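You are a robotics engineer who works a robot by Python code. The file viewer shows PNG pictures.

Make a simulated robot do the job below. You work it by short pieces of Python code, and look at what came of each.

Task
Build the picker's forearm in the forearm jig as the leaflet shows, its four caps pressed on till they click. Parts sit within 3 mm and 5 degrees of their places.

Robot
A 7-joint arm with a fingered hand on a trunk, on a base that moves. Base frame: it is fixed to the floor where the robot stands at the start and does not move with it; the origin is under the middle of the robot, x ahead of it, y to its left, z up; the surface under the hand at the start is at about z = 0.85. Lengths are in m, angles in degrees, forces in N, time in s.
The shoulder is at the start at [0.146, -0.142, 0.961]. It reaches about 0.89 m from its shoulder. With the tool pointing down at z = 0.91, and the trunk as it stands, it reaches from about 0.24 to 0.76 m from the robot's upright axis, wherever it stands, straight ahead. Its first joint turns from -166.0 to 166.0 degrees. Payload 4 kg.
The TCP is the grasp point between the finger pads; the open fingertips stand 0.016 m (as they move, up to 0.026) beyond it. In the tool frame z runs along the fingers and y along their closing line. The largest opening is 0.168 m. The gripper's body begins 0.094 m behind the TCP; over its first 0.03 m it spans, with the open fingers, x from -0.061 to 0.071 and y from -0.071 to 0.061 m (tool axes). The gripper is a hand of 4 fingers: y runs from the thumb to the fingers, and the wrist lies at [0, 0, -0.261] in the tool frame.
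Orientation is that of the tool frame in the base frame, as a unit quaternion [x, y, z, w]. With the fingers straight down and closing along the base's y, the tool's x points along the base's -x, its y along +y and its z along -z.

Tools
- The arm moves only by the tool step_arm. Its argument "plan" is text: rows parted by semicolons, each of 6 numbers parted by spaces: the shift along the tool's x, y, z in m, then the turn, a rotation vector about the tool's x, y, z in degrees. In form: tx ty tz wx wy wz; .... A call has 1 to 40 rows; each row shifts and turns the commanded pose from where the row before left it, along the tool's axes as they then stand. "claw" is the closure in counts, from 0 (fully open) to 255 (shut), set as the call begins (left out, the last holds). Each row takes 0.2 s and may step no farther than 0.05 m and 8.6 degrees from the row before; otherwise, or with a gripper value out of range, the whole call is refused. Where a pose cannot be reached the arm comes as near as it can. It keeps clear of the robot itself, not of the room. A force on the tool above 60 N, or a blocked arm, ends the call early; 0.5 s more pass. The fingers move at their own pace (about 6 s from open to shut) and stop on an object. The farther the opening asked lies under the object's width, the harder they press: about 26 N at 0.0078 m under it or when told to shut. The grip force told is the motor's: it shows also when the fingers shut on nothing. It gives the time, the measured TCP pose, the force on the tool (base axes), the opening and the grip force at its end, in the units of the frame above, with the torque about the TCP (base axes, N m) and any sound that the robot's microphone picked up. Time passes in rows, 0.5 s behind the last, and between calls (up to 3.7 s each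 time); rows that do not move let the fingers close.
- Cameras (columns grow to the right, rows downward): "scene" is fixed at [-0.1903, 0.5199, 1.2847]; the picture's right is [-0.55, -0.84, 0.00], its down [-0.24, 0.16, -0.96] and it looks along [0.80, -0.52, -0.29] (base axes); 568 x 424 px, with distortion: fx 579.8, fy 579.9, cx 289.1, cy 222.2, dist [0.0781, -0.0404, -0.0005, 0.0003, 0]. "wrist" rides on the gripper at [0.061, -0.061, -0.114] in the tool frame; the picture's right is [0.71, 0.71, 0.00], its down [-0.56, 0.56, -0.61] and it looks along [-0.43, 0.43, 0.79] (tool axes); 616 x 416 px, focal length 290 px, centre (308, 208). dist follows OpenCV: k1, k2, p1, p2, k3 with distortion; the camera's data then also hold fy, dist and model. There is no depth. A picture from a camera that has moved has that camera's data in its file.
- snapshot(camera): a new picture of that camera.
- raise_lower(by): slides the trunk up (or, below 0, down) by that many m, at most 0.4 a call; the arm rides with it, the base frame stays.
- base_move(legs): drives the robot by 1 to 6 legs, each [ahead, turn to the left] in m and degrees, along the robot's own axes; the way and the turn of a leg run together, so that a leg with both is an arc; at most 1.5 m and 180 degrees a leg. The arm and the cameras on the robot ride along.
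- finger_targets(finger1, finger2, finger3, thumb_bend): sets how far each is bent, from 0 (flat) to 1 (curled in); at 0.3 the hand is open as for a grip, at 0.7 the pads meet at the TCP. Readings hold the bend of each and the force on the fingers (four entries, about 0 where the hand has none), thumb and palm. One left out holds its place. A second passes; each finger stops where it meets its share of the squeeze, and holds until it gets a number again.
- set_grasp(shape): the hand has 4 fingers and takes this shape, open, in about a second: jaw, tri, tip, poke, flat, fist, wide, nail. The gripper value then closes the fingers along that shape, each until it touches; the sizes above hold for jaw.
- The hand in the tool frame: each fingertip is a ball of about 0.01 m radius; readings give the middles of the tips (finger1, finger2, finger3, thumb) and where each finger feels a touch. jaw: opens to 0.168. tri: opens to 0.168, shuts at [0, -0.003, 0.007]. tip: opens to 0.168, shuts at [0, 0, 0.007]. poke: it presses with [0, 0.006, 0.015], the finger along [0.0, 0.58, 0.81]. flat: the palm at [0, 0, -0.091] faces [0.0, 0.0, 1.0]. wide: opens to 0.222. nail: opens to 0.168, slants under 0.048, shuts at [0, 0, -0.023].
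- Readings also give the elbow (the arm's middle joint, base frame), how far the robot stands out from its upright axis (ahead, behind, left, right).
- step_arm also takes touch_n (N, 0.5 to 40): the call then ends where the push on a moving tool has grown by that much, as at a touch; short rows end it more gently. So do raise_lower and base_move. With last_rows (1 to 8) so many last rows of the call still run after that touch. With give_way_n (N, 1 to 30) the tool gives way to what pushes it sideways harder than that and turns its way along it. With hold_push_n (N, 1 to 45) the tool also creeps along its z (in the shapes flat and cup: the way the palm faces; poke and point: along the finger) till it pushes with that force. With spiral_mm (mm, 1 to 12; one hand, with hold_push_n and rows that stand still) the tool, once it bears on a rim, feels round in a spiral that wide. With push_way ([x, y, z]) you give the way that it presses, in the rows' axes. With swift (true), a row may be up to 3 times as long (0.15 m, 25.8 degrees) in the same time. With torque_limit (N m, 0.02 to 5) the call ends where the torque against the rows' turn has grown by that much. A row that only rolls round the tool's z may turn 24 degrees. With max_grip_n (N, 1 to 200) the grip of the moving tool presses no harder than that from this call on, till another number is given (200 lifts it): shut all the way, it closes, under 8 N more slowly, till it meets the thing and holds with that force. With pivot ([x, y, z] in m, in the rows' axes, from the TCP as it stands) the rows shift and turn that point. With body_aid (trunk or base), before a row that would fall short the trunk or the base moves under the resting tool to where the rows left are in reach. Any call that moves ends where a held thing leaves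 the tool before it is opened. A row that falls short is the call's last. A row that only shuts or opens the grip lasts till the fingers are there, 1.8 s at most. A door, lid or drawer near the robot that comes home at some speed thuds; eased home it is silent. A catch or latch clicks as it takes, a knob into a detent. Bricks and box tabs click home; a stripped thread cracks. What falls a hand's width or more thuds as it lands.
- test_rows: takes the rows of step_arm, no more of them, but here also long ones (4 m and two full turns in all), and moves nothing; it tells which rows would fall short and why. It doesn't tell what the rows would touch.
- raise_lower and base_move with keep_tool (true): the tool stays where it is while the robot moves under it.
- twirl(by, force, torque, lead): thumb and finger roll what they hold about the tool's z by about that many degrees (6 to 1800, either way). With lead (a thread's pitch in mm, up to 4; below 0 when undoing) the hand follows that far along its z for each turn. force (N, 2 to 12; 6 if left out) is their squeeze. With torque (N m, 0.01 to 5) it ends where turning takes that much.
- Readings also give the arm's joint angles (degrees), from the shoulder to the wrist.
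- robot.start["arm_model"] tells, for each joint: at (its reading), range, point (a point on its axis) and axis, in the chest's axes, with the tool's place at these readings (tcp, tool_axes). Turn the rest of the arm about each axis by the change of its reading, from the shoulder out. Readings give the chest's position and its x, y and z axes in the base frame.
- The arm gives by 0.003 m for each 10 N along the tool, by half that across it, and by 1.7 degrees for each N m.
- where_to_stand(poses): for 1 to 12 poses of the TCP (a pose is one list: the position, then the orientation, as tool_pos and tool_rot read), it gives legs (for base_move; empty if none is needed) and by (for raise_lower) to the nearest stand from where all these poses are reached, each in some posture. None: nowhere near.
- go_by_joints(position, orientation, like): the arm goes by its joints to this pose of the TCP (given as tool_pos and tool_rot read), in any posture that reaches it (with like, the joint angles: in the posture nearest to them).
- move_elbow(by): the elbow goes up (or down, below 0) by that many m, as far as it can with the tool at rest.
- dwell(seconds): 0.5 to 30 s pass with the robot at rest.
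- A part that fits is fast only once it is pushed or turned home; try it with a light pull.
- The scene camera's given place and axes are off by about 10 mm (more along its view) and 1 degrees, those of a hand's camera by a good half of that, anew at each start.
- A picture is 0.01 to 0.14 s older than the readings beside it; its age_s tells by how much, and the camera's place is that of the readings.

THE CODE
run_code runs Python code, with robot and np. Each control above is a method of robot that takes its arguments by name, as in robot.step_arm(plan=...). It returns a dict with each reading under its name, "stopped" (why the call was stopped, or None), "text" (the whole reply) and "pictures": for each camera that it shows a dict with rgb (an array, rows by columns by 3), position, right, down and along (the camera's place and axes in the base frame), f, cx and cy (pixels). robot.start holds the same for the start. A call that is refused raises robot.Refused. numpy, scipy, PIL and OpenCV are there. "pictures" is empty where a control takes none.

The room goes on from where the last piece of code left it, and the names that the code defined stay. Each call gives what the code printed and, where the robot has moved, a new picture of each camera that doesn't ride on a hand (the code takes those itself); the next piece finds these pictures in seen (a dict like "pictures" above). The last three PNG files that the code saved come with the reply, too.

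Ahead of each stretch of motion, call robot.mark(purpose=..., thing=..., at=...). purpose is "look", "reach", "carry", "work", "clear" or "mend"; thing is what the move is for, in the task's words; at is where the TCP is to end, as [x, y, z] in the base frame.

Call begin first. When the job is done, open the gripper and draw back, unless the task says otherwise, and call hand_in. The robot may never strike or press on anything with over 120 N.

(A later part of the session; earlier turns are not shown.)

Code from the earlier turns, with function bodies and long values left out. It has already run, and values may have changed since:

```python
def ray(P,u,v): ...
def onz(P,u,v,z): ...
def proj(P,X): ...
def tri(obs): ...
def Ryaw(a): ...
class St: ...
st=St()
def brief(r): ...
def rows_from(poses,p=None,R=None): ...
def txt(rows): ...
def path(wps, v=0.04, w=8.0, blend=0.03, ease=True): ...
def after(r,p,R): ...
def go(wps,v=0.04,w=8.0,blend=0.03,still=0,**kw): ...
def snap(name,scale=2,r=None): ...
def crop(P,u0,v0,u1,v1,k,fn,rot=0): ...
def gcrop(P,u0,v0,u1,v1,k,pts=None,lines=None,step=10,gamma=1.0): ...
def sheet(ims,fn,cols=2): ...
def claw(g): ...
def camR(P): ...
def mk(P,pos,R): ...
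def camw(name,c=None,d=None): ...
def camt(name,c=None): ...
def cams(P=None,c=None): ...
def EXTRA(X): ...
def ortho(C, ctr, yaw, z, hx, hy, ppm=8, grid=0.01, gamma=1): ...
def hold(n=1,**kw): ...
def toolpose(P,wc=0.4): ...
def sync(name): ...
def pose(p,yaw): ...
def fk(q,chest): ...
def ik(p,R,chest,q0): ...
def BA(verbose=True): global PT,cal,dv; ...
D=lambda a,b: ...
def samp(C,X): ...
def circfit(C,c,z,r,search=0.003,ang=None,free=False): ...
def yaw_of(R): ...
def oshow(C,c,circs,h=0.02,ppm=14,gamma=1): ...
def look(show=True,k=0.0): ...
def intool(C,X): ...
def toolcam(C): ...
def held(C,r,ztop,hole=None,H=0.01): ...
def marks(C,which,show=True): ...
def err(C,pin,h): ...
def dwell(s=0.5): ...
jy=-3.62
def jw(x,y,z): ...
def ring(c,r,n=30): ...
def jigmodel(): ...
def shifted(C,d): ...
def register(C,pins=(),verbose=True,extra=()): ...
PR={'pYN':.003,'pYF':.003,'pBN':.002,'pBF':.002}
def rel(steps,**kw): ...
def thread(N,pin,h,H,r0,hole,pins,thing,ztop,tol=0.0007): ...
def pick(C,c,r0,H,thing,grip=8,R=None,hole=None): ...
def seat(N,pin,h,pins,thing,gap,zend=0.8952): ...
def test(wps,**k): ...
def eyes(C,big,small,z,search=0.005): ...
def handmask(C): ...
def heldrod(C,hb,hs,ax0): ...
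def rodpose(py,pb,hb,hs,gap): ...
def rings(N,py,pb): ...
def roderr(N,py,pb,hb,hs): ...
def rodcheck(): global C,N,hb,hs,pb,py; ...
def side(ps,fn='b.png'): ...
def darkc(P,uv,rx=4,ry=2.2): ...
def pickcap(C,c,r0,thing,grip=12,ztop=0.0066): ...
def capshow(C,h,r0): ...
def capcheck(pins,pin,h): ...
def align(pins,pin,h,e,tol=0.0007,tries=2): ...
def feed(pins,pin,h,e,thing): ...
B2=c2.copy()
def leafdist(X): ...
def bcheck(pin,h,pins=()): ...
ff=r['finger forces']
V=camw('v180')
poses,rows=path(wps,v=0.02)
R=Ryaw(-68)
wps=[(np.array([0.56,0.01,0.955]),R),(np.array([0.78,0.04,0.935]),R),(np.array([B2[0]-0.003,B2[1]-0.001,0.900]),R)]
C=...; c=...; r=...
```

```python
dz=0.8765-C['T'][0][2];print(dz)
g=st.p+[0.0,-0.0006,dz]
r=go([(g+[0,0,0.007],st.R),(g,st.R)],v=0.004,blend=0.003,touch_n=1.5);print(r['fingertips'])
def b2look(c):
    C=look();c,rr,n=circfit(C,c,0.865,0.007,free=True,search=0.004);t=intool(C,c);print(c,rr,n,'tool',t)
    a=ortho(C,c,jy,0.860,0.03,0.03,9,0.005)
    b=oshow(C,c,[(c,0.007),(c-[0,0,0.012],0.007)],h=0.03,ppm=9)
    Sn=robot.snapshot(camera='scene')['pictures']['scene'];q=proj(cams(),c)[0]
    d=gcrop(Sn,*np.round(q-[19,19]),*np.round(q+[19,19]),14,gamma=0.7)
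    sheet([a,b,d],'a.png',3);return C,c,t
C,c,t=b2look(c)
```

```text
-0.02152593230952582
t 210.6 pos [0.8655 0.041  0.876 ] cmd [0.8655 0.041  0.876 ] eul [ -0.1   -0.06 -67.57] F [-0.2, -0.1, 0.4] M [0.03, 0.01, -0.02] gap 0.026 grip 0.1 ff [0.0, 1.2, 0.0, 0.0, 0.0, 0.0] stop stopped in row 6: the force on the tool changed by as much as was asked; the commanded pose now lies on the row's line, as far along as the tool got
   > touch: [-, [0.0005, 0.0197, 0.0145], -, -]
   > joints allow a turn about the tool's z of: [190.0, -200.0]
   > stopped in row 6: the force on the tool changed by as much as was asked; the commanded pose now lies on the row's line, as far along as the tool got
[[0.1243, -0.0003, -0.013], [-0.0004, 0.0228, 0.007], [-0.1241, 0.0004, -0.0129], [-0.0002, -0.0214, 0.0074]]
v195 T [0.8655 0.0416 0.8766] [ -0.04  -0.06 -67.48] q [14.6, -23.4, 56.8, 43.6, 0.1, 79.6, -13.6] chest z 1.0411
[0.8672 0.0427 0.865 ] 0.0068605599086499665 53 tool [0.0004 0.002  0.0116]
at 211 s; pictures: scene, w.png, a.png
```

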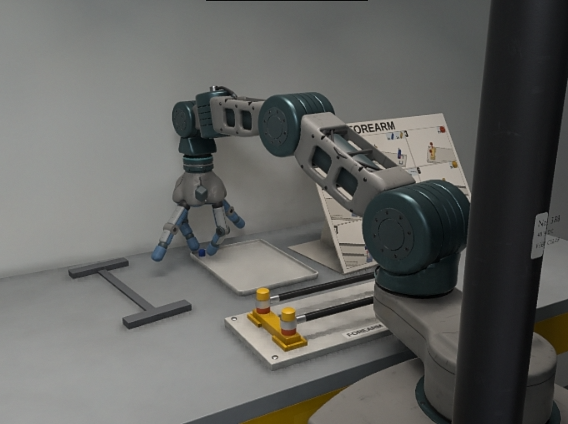

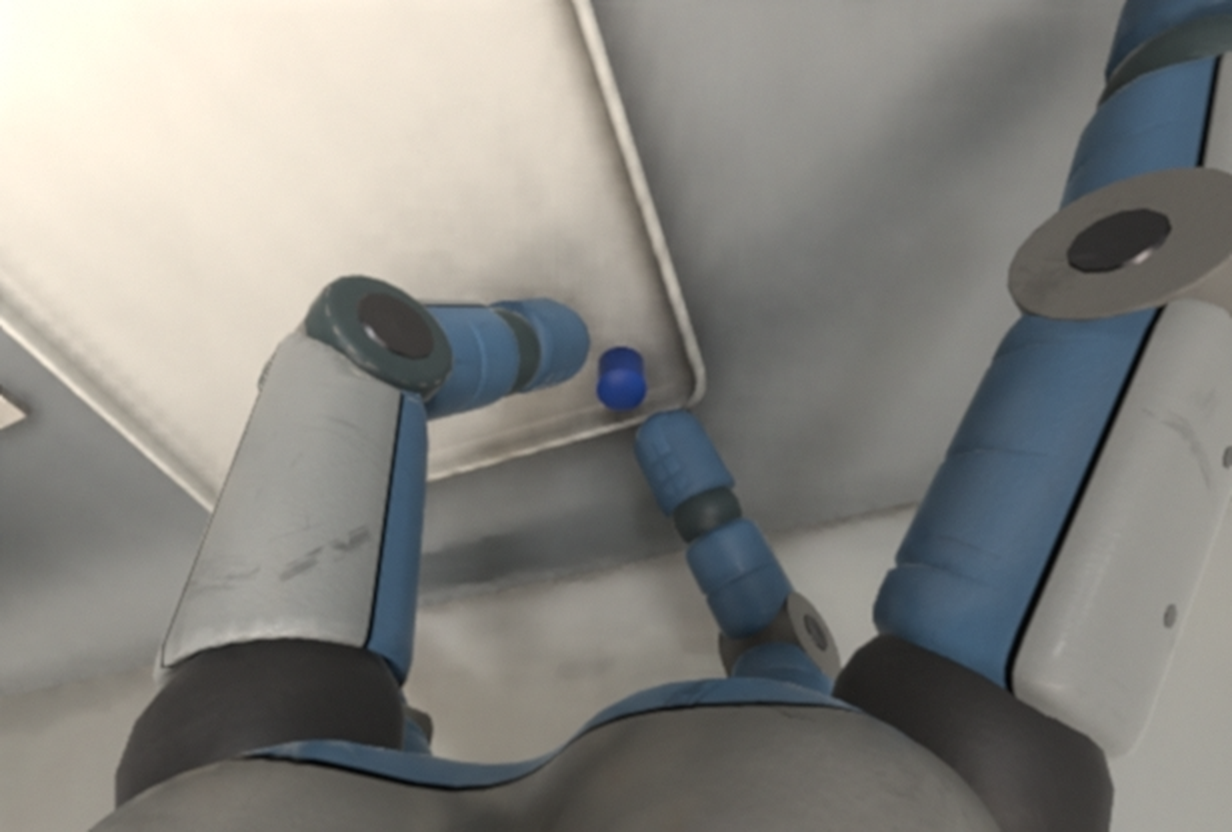

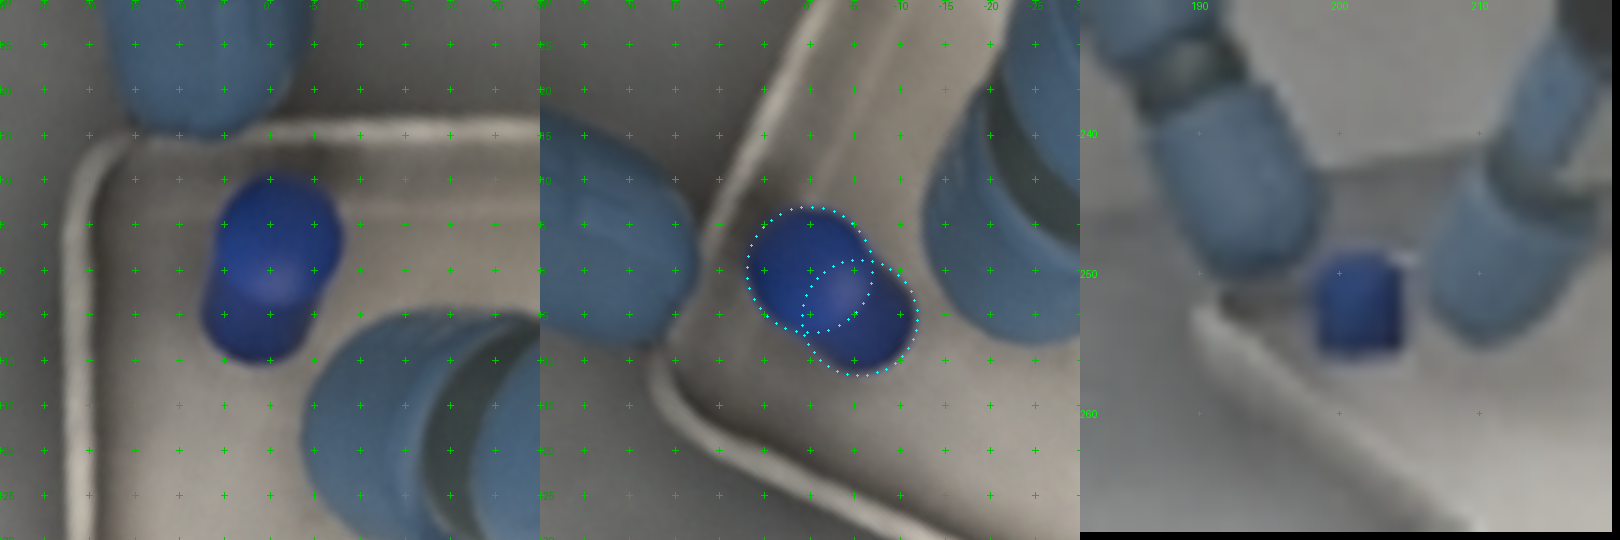

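```python
ty=st.R.apply([0,1,0]);ty[2]=0;tx=st.R.apply([1,0,0]);tx[2]=0
robot.mark(purpose='work',thing='slide the last blue cap out of the tray corner',at=(st.p-0.022*ty).tolist())
steps=[np.array([0,0,0.0007])-0.0005*ty+0.0003*tx,-0.002*ty+[0,0,0.0002],-0.0025*ty,-0.0025*ty,-0.0025*ty-[0,0,0.0002],-0.002*ty-[0,0,0.0005],-0.0015*ty-[0,0,0.0007]]
r=rel(steps,touch_n=3);print(r['fingertips'])
C,c,t=b2look(c-0.008*ty)
```

```text
t 212.4 pos [0.8522 0.0374 0.8771] cmd [0.8529 0.0362 0.8755] eul [  0.1    0.06 -67.57] F [1.2, -0.3, 2.0] M [0.0, -0.02, -0.04] gap 0.0265 grip 0.1 ff [0.0, 2.4, 0.0, 0.1, 0.0, 0.1] stop None
   > touch: [-, [0.0021, 0.0224, 0.016], -, -]
   > joints allow a turn about the tool's z of: [190.0, -210.0]
[[0.1243, -0.0003, -0.013], [0.0006, 0.0227, 0.0074], [-0.1241, 0.0004, -0.0129], [-0.0002, -0.0214, 0.0074]]
v196 T [0.853  0.0373 0.8771] [  0.1   -0.03 -67.55] q [18.0, -27.6, 53.1, 50.3, 0.1, 76.5, -12.8] chest z 1.0412
[0.8562 0.0407 0.865 ] 0.00687987819703725 53 tool [0.0019 0.0043 0.0121]
at 212 s; pictures: scene, w.png, a.png
```

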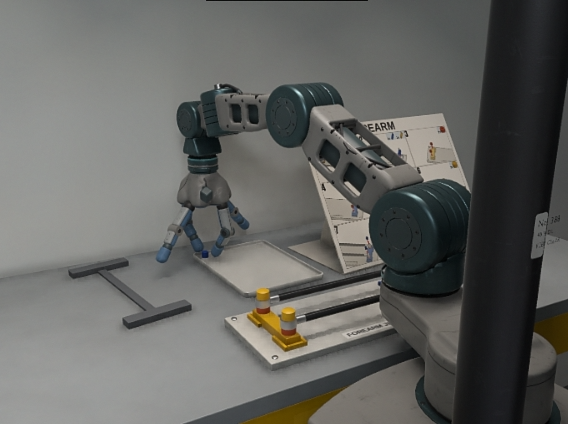

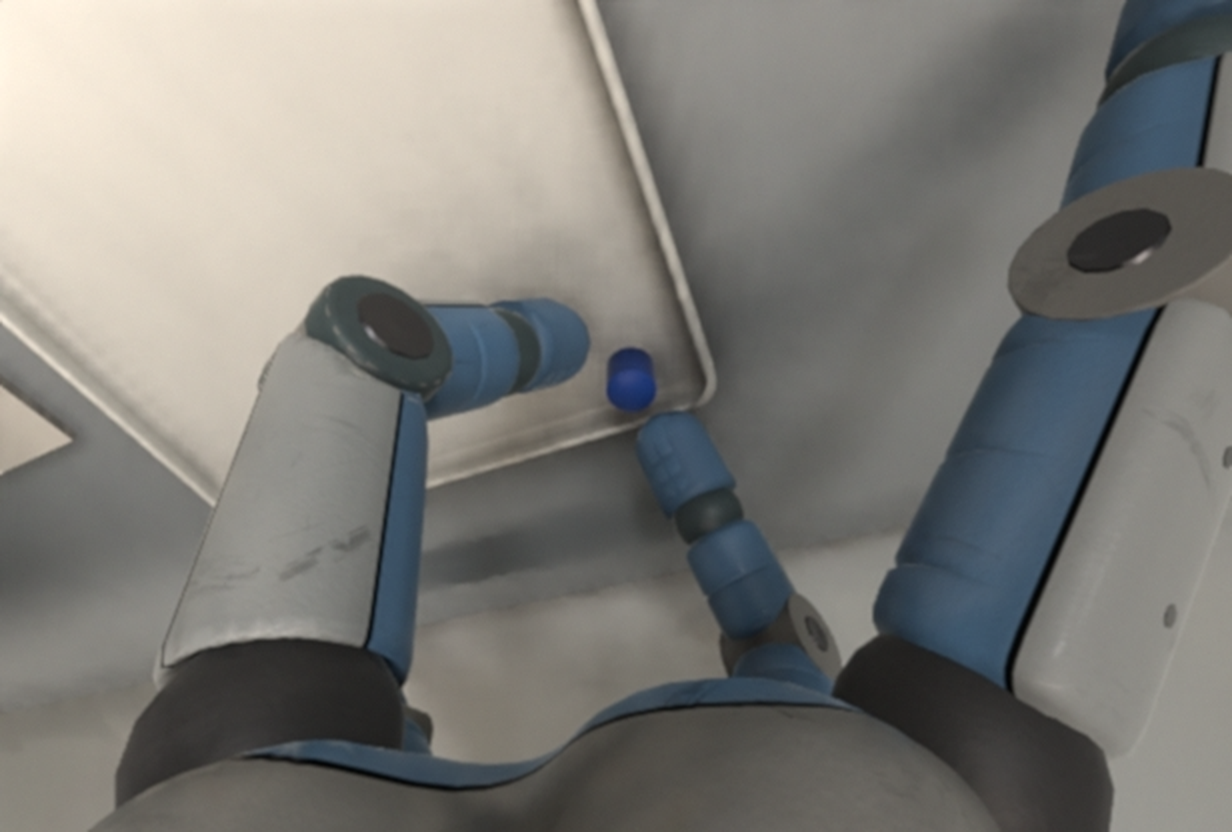

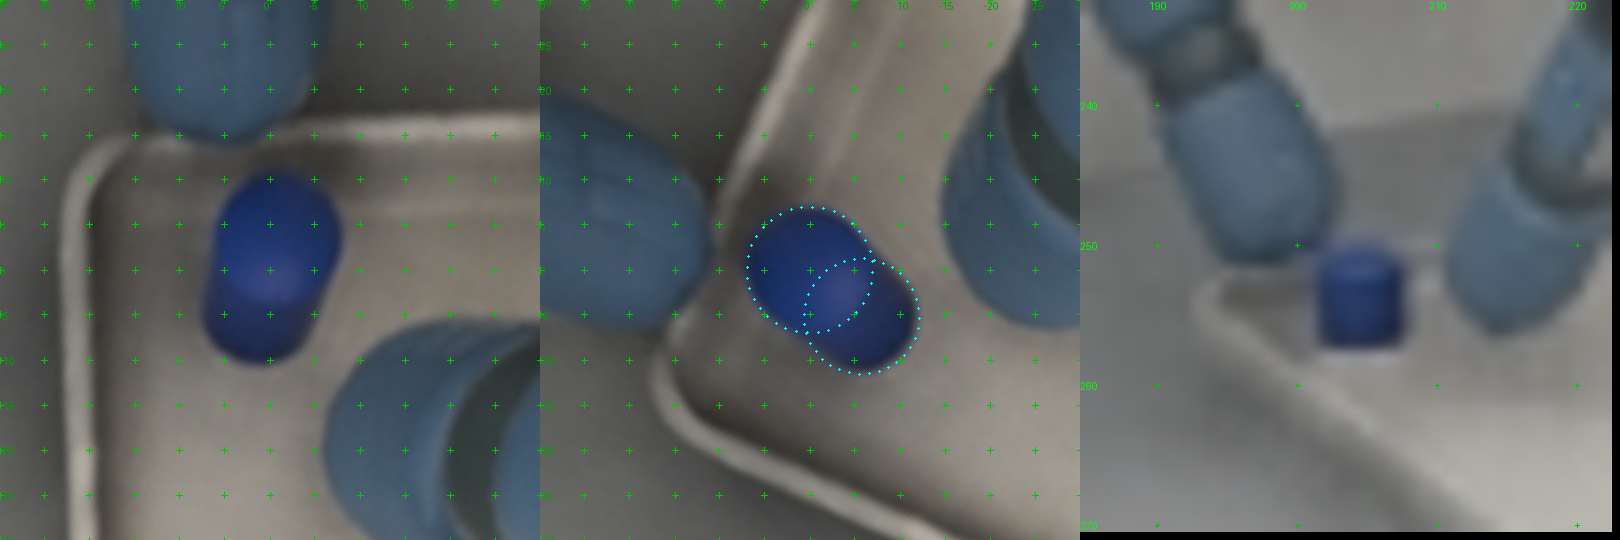

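```python
robot.mark(purpose='mend',thing='lift the fingertip off the tray rim',at=(st.p+[0,0,0.003]).tolist())
r=rel([np.array([0,0,0.0015]),np.array([0,0,0.0015])]);print(r['fingertips'])
C,c,t=b2look(c)
```

```text
t 213.3 pos [0.8533 0.0367 0.881 ] cmd [0.8529 0.0362 0.8785] eul [  0.     0.   -67.57] F [0.3, 0.1, -0.4] M [-0.02, -0.02, -0.01] gap 0.0257 grip 0.1 ff [0.0, 0.0, 0.0, 0.0, 0.0, 0.0] stop None
   > joints allow a turn about the tool's z of: [190.0, -210.0]
[[0.1243, -0.0003, -0.013], [0.0005, 0.0218, 0.0067], [-0.1241, 0.0004, -0.0129], [-0.0002, -0.0214, 0.0074]]
v197 T [0.8529 0.0365 0.8805] [ -0.04  -0.02 -67.45] q [17.9, -27.3, 52.9, 50.1, 0.1, 77.1, -13.0] chest z 1.0411
[0.8563 0.0407 0.865 ] 0.006912378190048633 53 tool [0.0025 0.0048 0.0155]
at 213 s; pictures: scene, w.png, a.png
```

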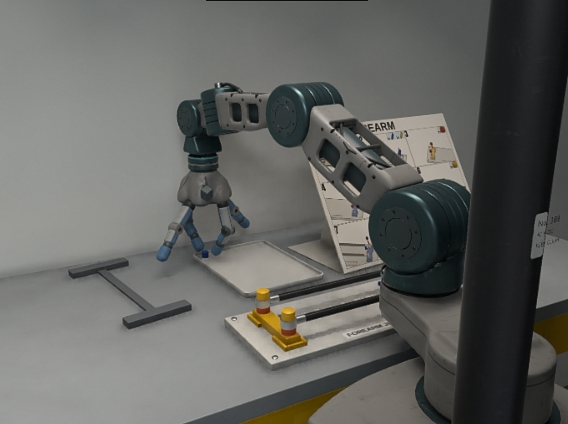

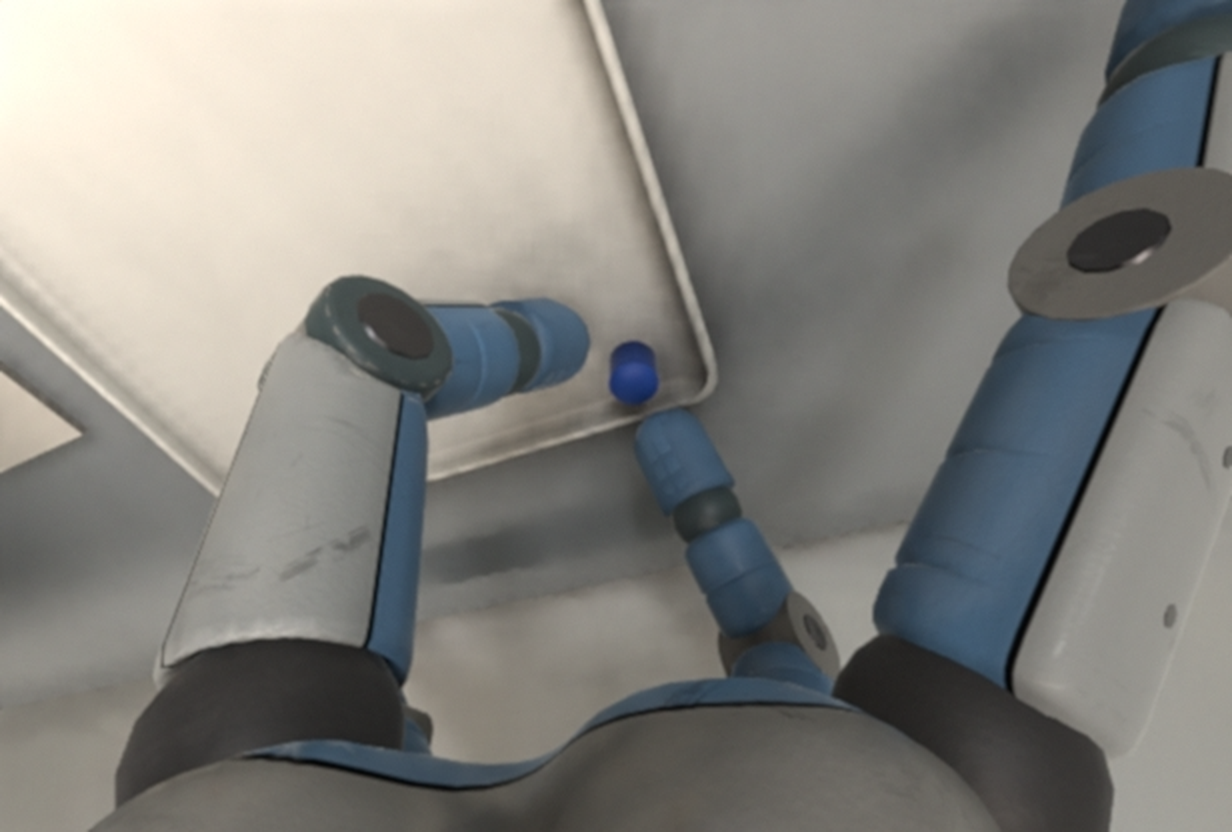

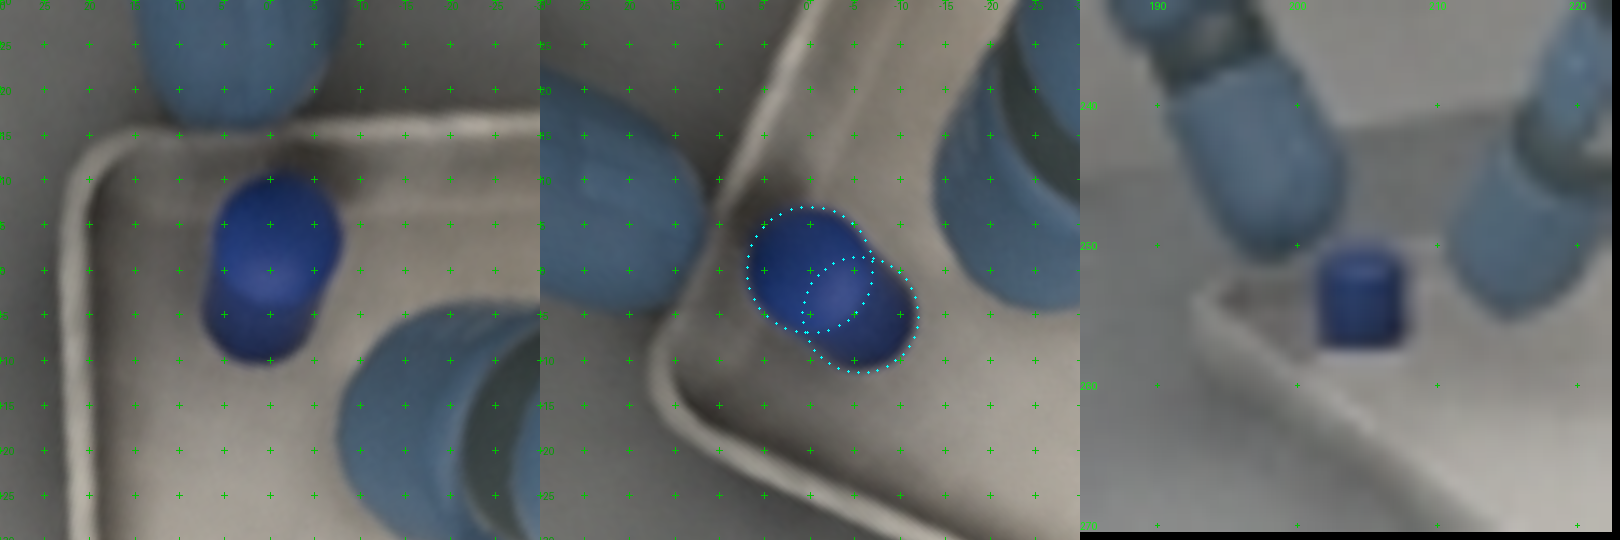

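```python
robot.mark(purpose='work',thing='slide the last blue cap out of the tray corner',at=(st.p-0.019*ty).tolist())
r=rel([0.0012*tx+[0,0,-0.0003],0.0006*tx-0.001*ty+[0,0,-0.0002],-0.0015*ty,-0.0015*ty,-0.001*ty]);print(r['fingertips'])
C,c,t=b2look(c-0.002*ty)
```

```text
t 214.5 pos [0.848  0.0368 0.8799] cmd [0.8476 0.036  0.878 ] eul [  0.1    0.06 -67.57] F [0.0, -0.2, 0.2] M [-0.01, 0.0, -0.02] gap 0.0267 grip 0.0 ff [0.1, 0.0, 0.0, 0.1, 0.0, 0.0] stop None
   > joints allow a turn about the tool's z of: [190.0, -210.0]
[[0.1243, -0.0003, -0.013], [-0.0005, 0.0227, 0.0074], [-0.1241, 0.0004, -0.0129], [-0.0002, -0.0214, 0.0074]]
v198 T [0.8477 0.0364 0.8791] [  0.03  -0.03 -67.52] q [18.9, -28.8, 51.6, 52.6, 0.1, 75.9, -12.5] chest z 1.0411
[0.8557 0.0399 0.865 ] 0.006789357918562922 41 tool [0.0002 0.0088 0.0141]
at 214 s; pictures: scene, w.png, a.png
```

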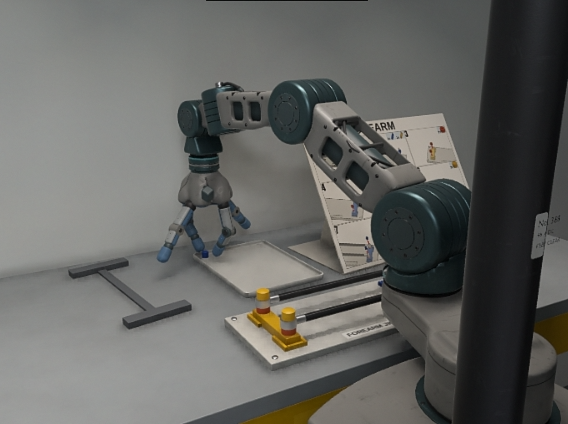

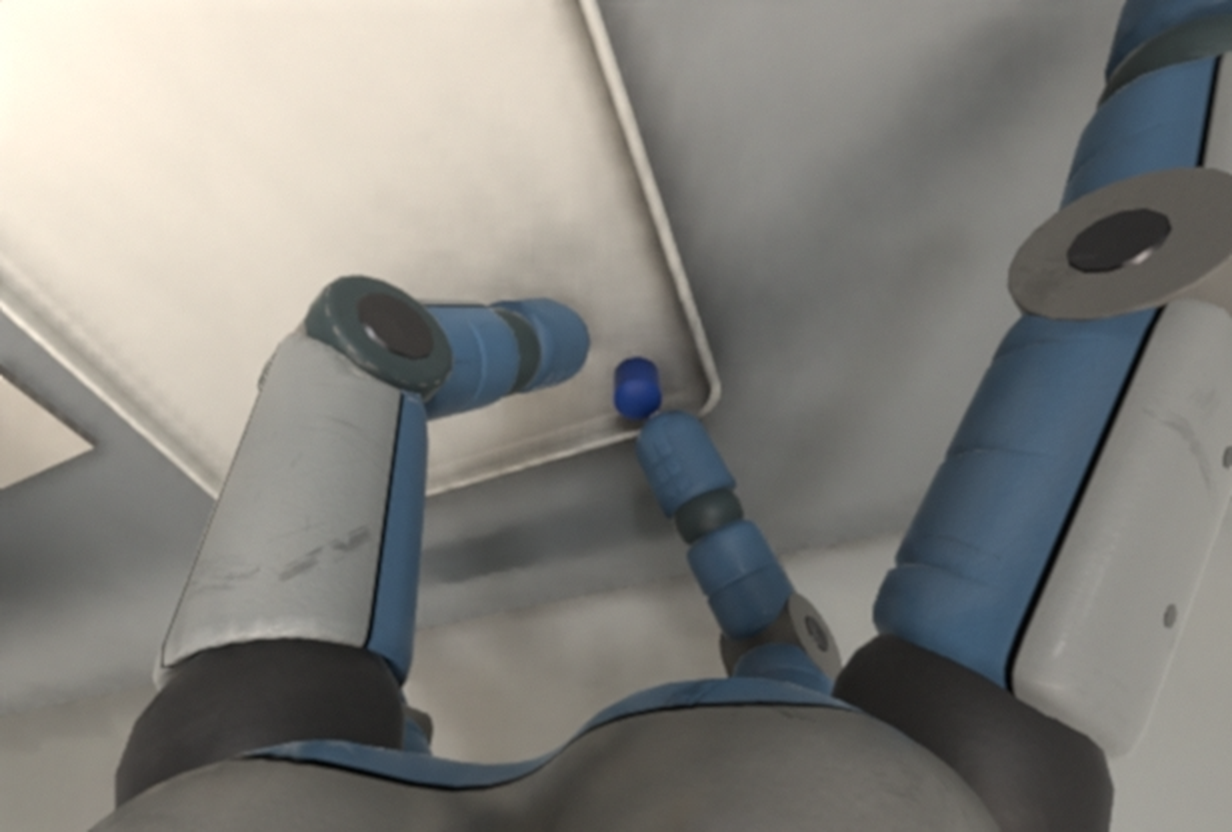

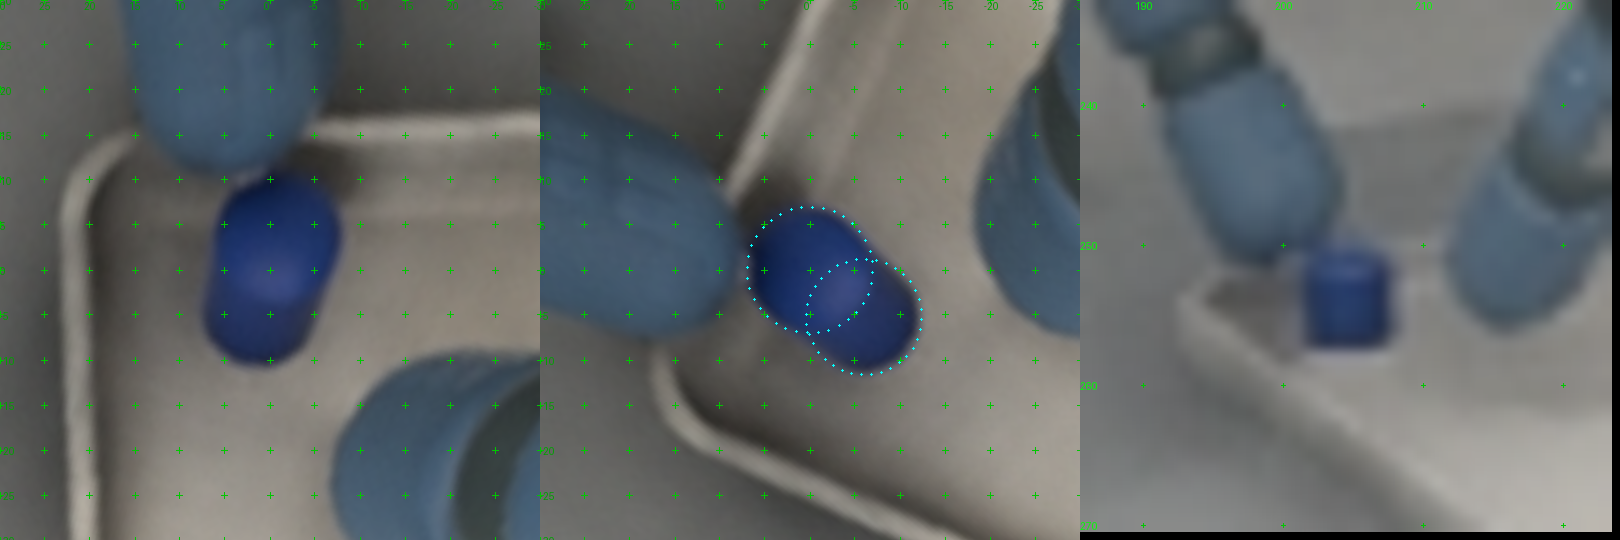

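```python
r=rel([-0.001*ty+[0,0,-0.0002],-0.0015*ty+[0,0,-0.0004],-0.0015*ty+[0,0,-0.0004],-0.002*ty+[0,0,-0.0006],-0.002*ty+[0,0,-0.0008],-0.001*ty+[0,0,-0.0006]],touch_n=2);print(r['fingertips'])
C,c,t=b2look(c-0.010*ty)
```

```text
t 215.7 pos [0.8451 0.0363 0.8802] cmd [0.8451 0.0363 0.8802] eul [  0.     0.   -67.57] F [0.6, -0.6, 1.1] M [0.02, 0.01, -0.02] gap 0.0267 grip 0.0 ff [0.0, 0.8, 0.1, 0.0, 0.0, 0.0] stop stopped in row 4: the force on the tool changed by as much as was asked; the commanded pose now lies on the row's line, as far along as the tool got
   > touch: [-, [-0.0047, 0.0233, 0.0183], -, -]
   > joints allow a turn about the tool's z of: [190.0, -210.0]
   > stopped in row 4: the force on the tool changed by as much as was asked; the commanded pose now lies on the row's line, as far along as the tool got
[[0.1243, -0.0003, -0.013], [-0.0003, 0.022, 0.007], [-0.1241, 0.0004, -0.0129], [-0.0002, -0.0214, 0.0074]]
v199 T [0.8452 0.0362 0.8798] [ -0.04  -0.01 -67.49] q [19.3, -29.2, 51.2, 53.4, 0.1, 75.5, -12.4] chest z 1.0411
[0.8463 0.0414 0.865 ] 0.006597585349062696 38 tool [0.0044 0.003  0.0148]
at 216 s; pictures: scene, w.png, a.png
```

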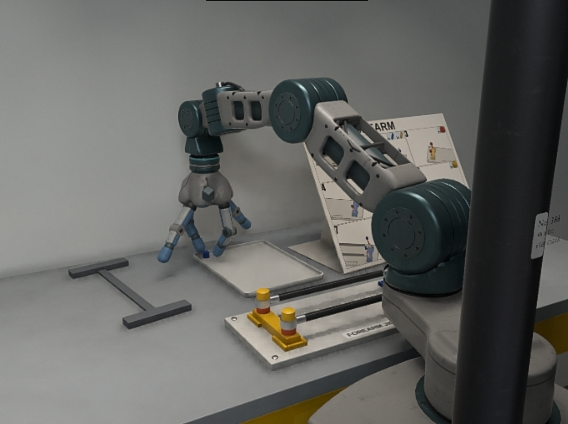

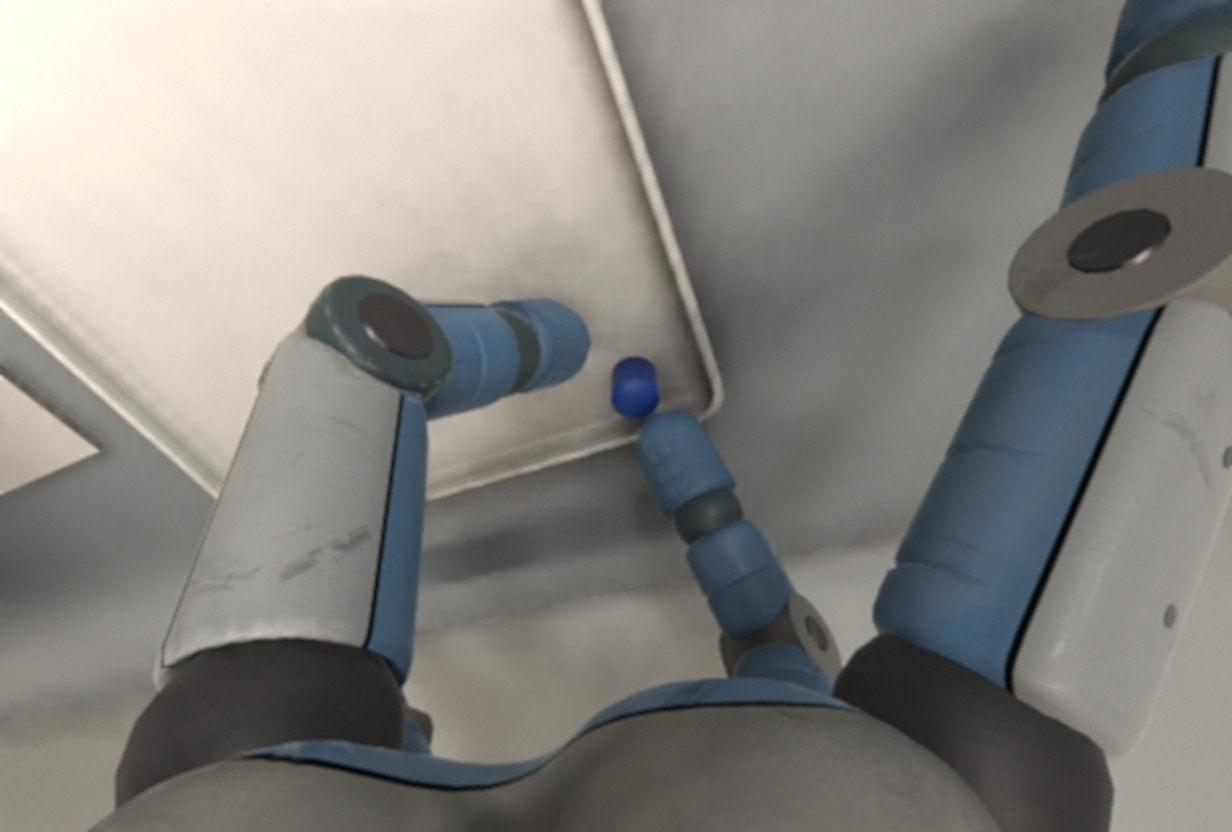

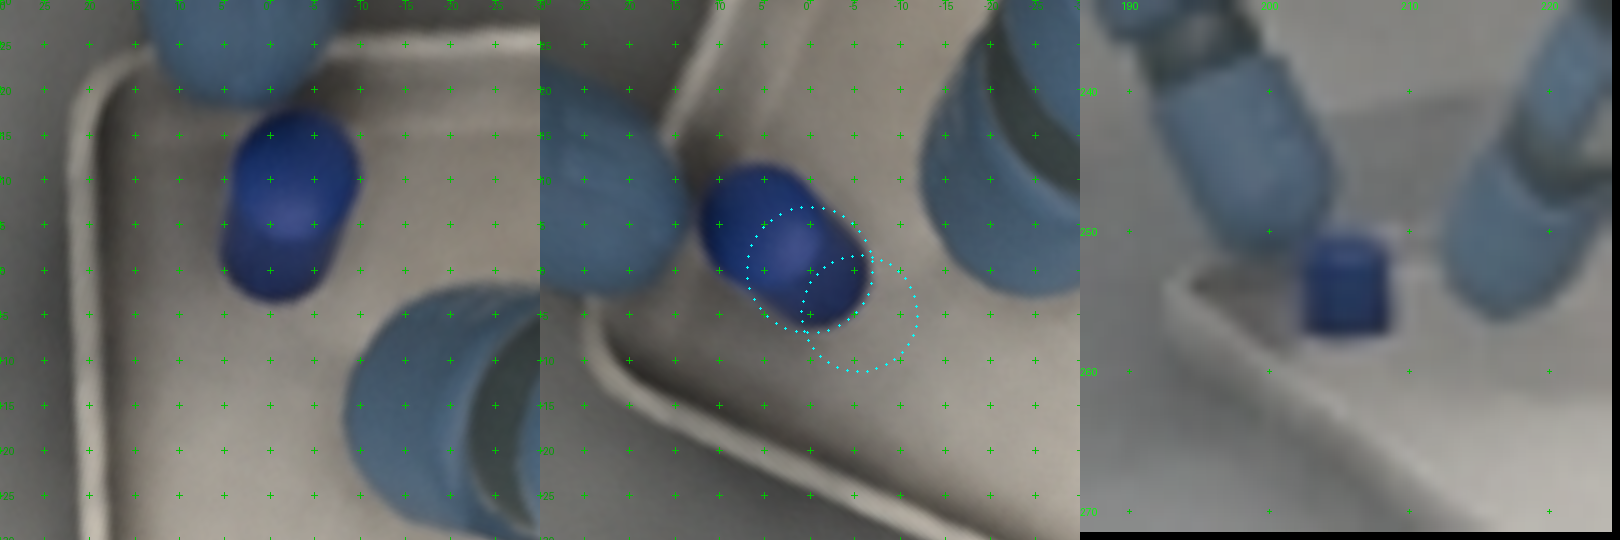

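```python
c,rr,n=circfit(C,np.array([0.8535,0.0395,0.865]),0.865,0.007,free=True,search=0.002);print(c,rr,n,intool(C,c))
r=rel([-0.0005*ty+[0,0,0.0003],-0.0015*ty,-0.002*ty,-0.0015*ty+[0,0,-0.0003]]);print(r['fingertips'])
C,c,t=b2look(c-0.005*ty)
```

```text
[0.8532 0.039  0.865 ] 0.006845886322398888 47 [-0.0005  0.0085  0.0147]
t 216.7 pos [0.8405 0.0329 0.8801] cmd [0.84   0.0342 0.8802] eul [  0.     0.   -67.57] F [-0.8, 0.0, 0.8] M [0.0, 0.0, -0.01] gap 0.0267 grip 0.0 ff [0.0, 0.3, 0.0, 0.0, 0.0, 0.1] stop None
   > joints allow a turn about the tool's z of: [190.0, -160.0]
[[0.1243, -0.0003, -0.013], [-0.0003, 0.022, 0.007], [-0.1241, 0.0004, -0.0129], [-0.0002, -0.0214, 0.0074]]
v200 T [0.8409 0.0325 0.8804] [ -0.08  -0.04 -67.51] q [20.4, -30.4, 49.9, 55.6, 0.1, 74.6, -12.3] chest z 1.0411
[0.8505 0.0368 0.865 ] 0.006889066954404726 44 tool [0.0003 0.0106 0.0154]
at 217 s; pictures: scene, w.png, a.png
```

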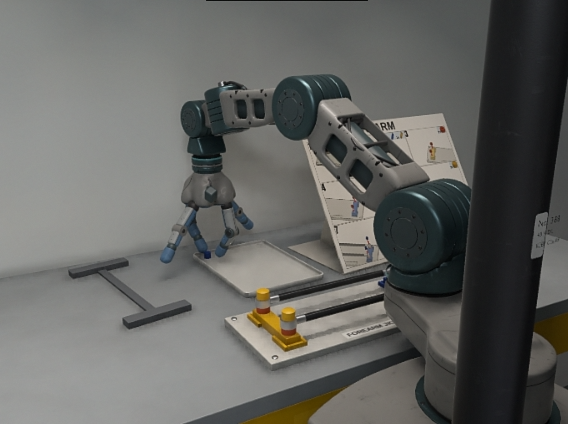

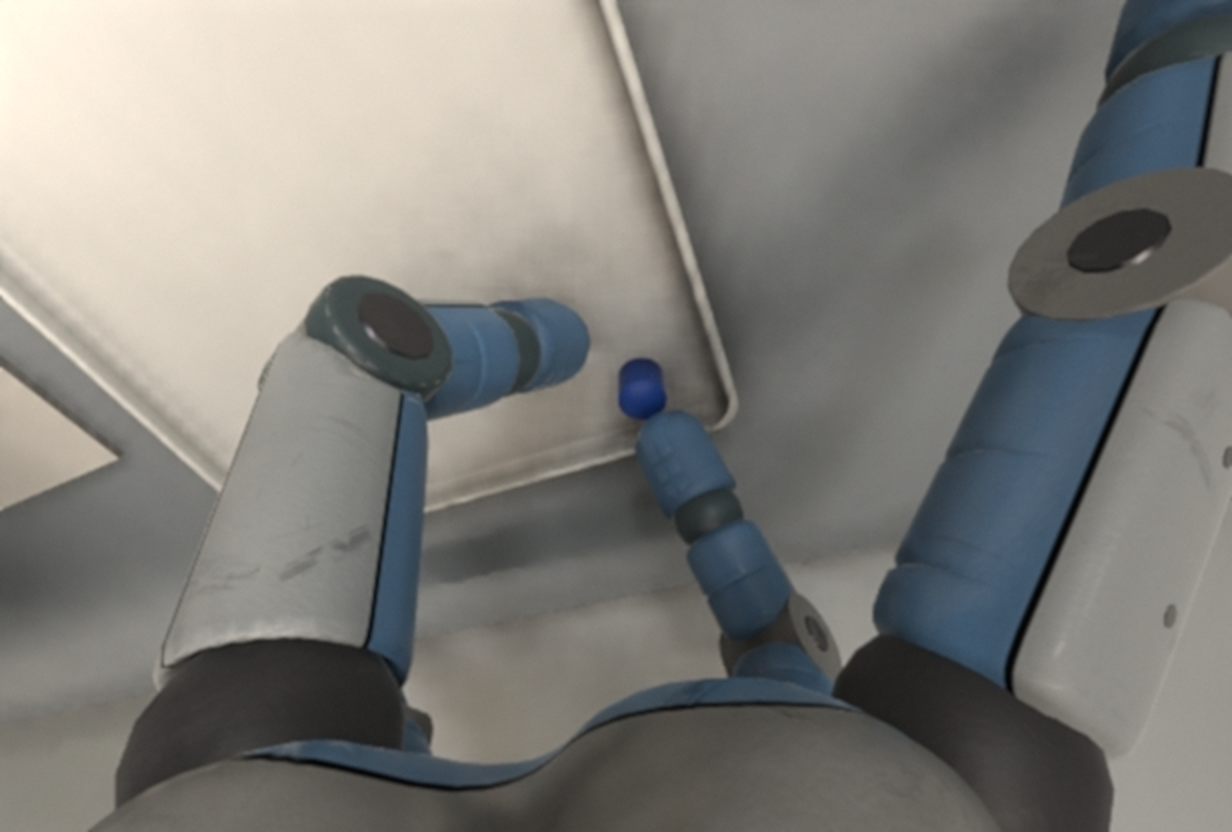

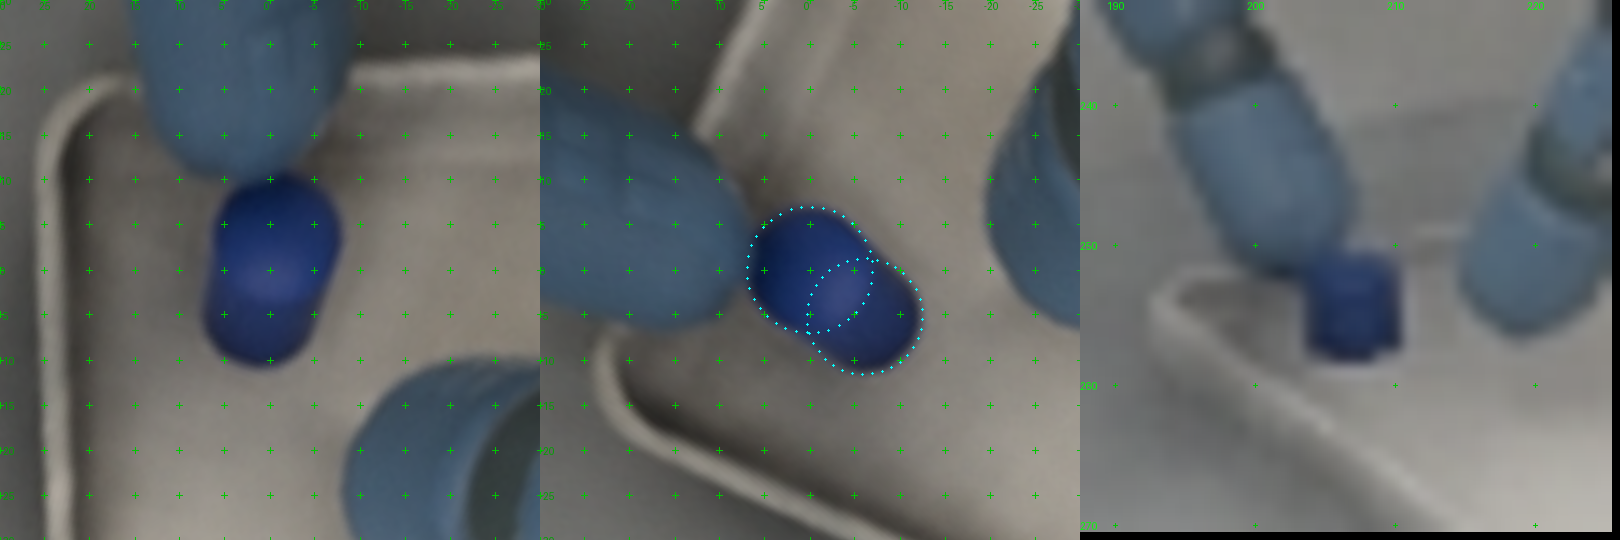

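```python
r=rel([-0.0015*ty+[0,0,-0.0001],-0.0025*ty+[0,0,-0.0003],-0.0025*ty+[0,0,-0.0004],-0.0025*ty+[0,0,-0.0005],-0.002*ty+[0,0,-0.0004]],touch_n=3);print(r['fingertips'])
C,c,t=b2look(np.r_[(np.array(r['tool_pos'])+0.009*ty)[:2],0.865])
```

```text
t 218.1 pos [0.8313 0.032  0.8773] cmd [0.8298 0.0301 0.8785] eul [  0.1    0.06 -67.41] F [-0.4, -0.8, -0.8] M [-0.01, -0.01, -0.01] gap 0.0267 grip 0.3 ff [0.0, 0.1, 0.1, 0.0, 0.0, 0.0] stop None
   > joints allow a turn about the tool's z of: [190.0, -160.0]
[[0.1243, -0.0003, -0.013], [-0.0003, 0.022, 0.007], [-0.1241, 0.0004, -0.0129], [-0.0002, -0.0214, 0.0074]]
v201 T [0.8314 0.0326 0.878 ] [  0.01   0.05 -67.44] q [22.3, -32.8, 47.8, 59.8, 0.1, 72.5, -11.8] chest z 1.0411
[0.8386 0.0368 0.865 ] 0.006861914028156765 50 tool [0.0011 0.0082 0.013 ]
at 218 s; pictures: scene, w.png, a.png
```

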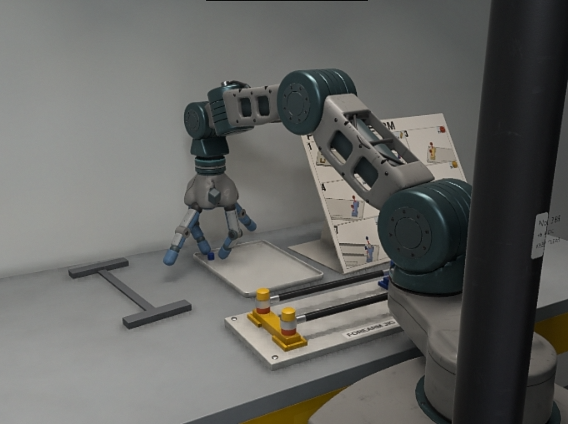

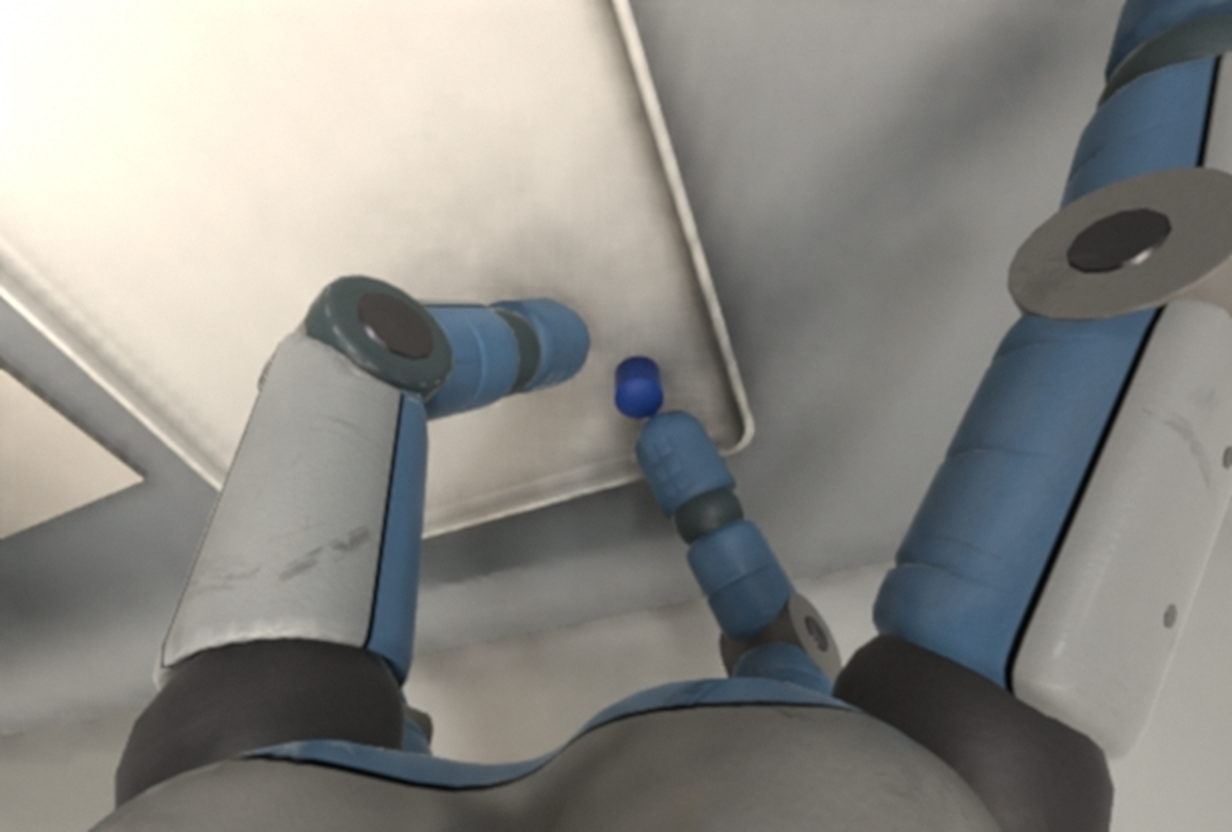

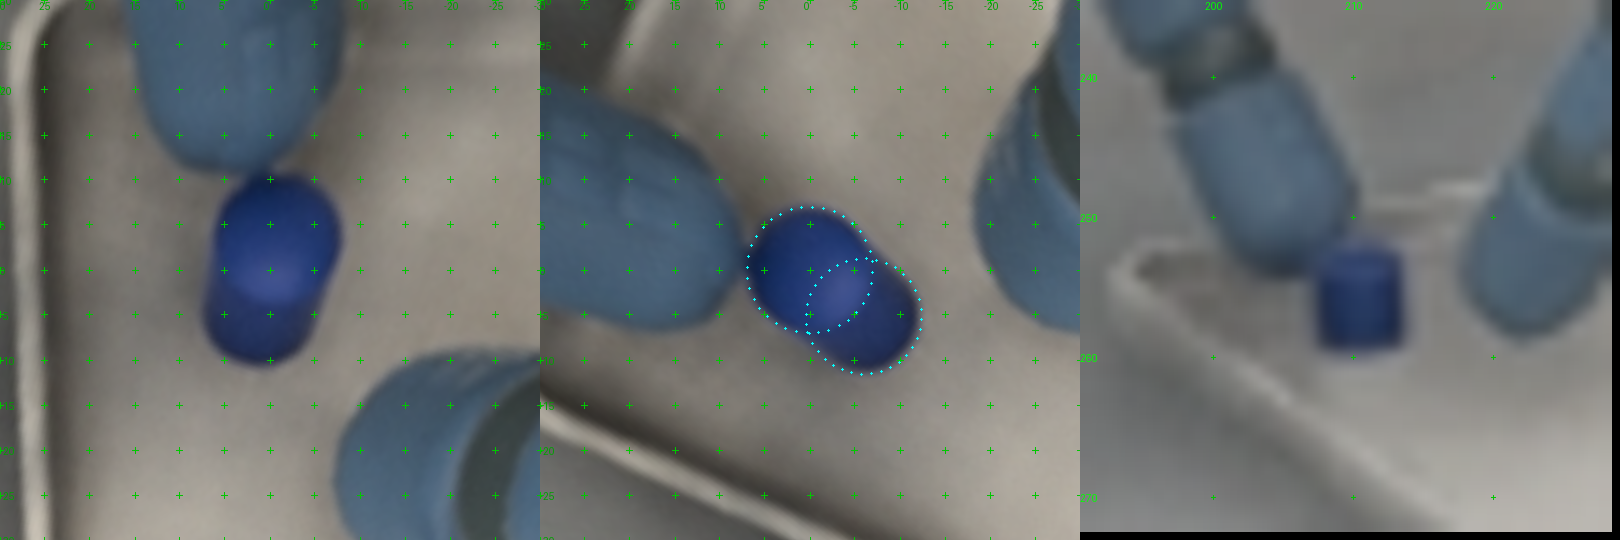

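```python
robot.mark(purpose='reach',thing='last blue cap',at=[c[0],c[1],0.8712])
r=rel([0.002*ty+0.0003*tx,0.0025*ty+0.0003*tx+[0,0,-0.0008],0.0013*ty+[0,0,-0.002],[0,0,-0.002],[0,0,-0.0012],[0,0,-0.0007]],touch_n=2.5);print(r['fingertips'])
C,c,t=b2look(c)
```

```text
t 219.5 pos [0.837  0.0341 0.8723] cmd [0.835  0.0328 0.8718] eul [  0.     0.   -67.57] F [-0.4, 1.3, 1.2] M [0.04, -0.01, -0.01] gap 0.0267 grip 0.1 ff [0.0, 1.7, 0.0, 0.1, 0.5, 0.0] stop None
   > touch: [-, [0.0004, 0.0223, 0.0183], -, [0.0001, -0.023, 0.0182]]
   > joints allow a turn about the tool's z of: [190.0, -160.0]
[[0.1243, -0.0003, -0.013], [-0.0003, 0.022, 0.007], [-0.1241, 0.0004, -0.0129], [0.0003, -0.0216, 0.0059]]
v202 T [0.8364 0.0332 0.8718] [ -0.03  -0.09 -67.56] q [21.3, -31.7, 49.4, 58.2, 0.1, 72.5, -11.9] chest z 1.0412
[0.8384 0.0347 0.865 ] 0.006891054989600061 54 tool [0.0006 0.0025 0.0068]
at 220 s; pictures: scene, w.png, a.png
```

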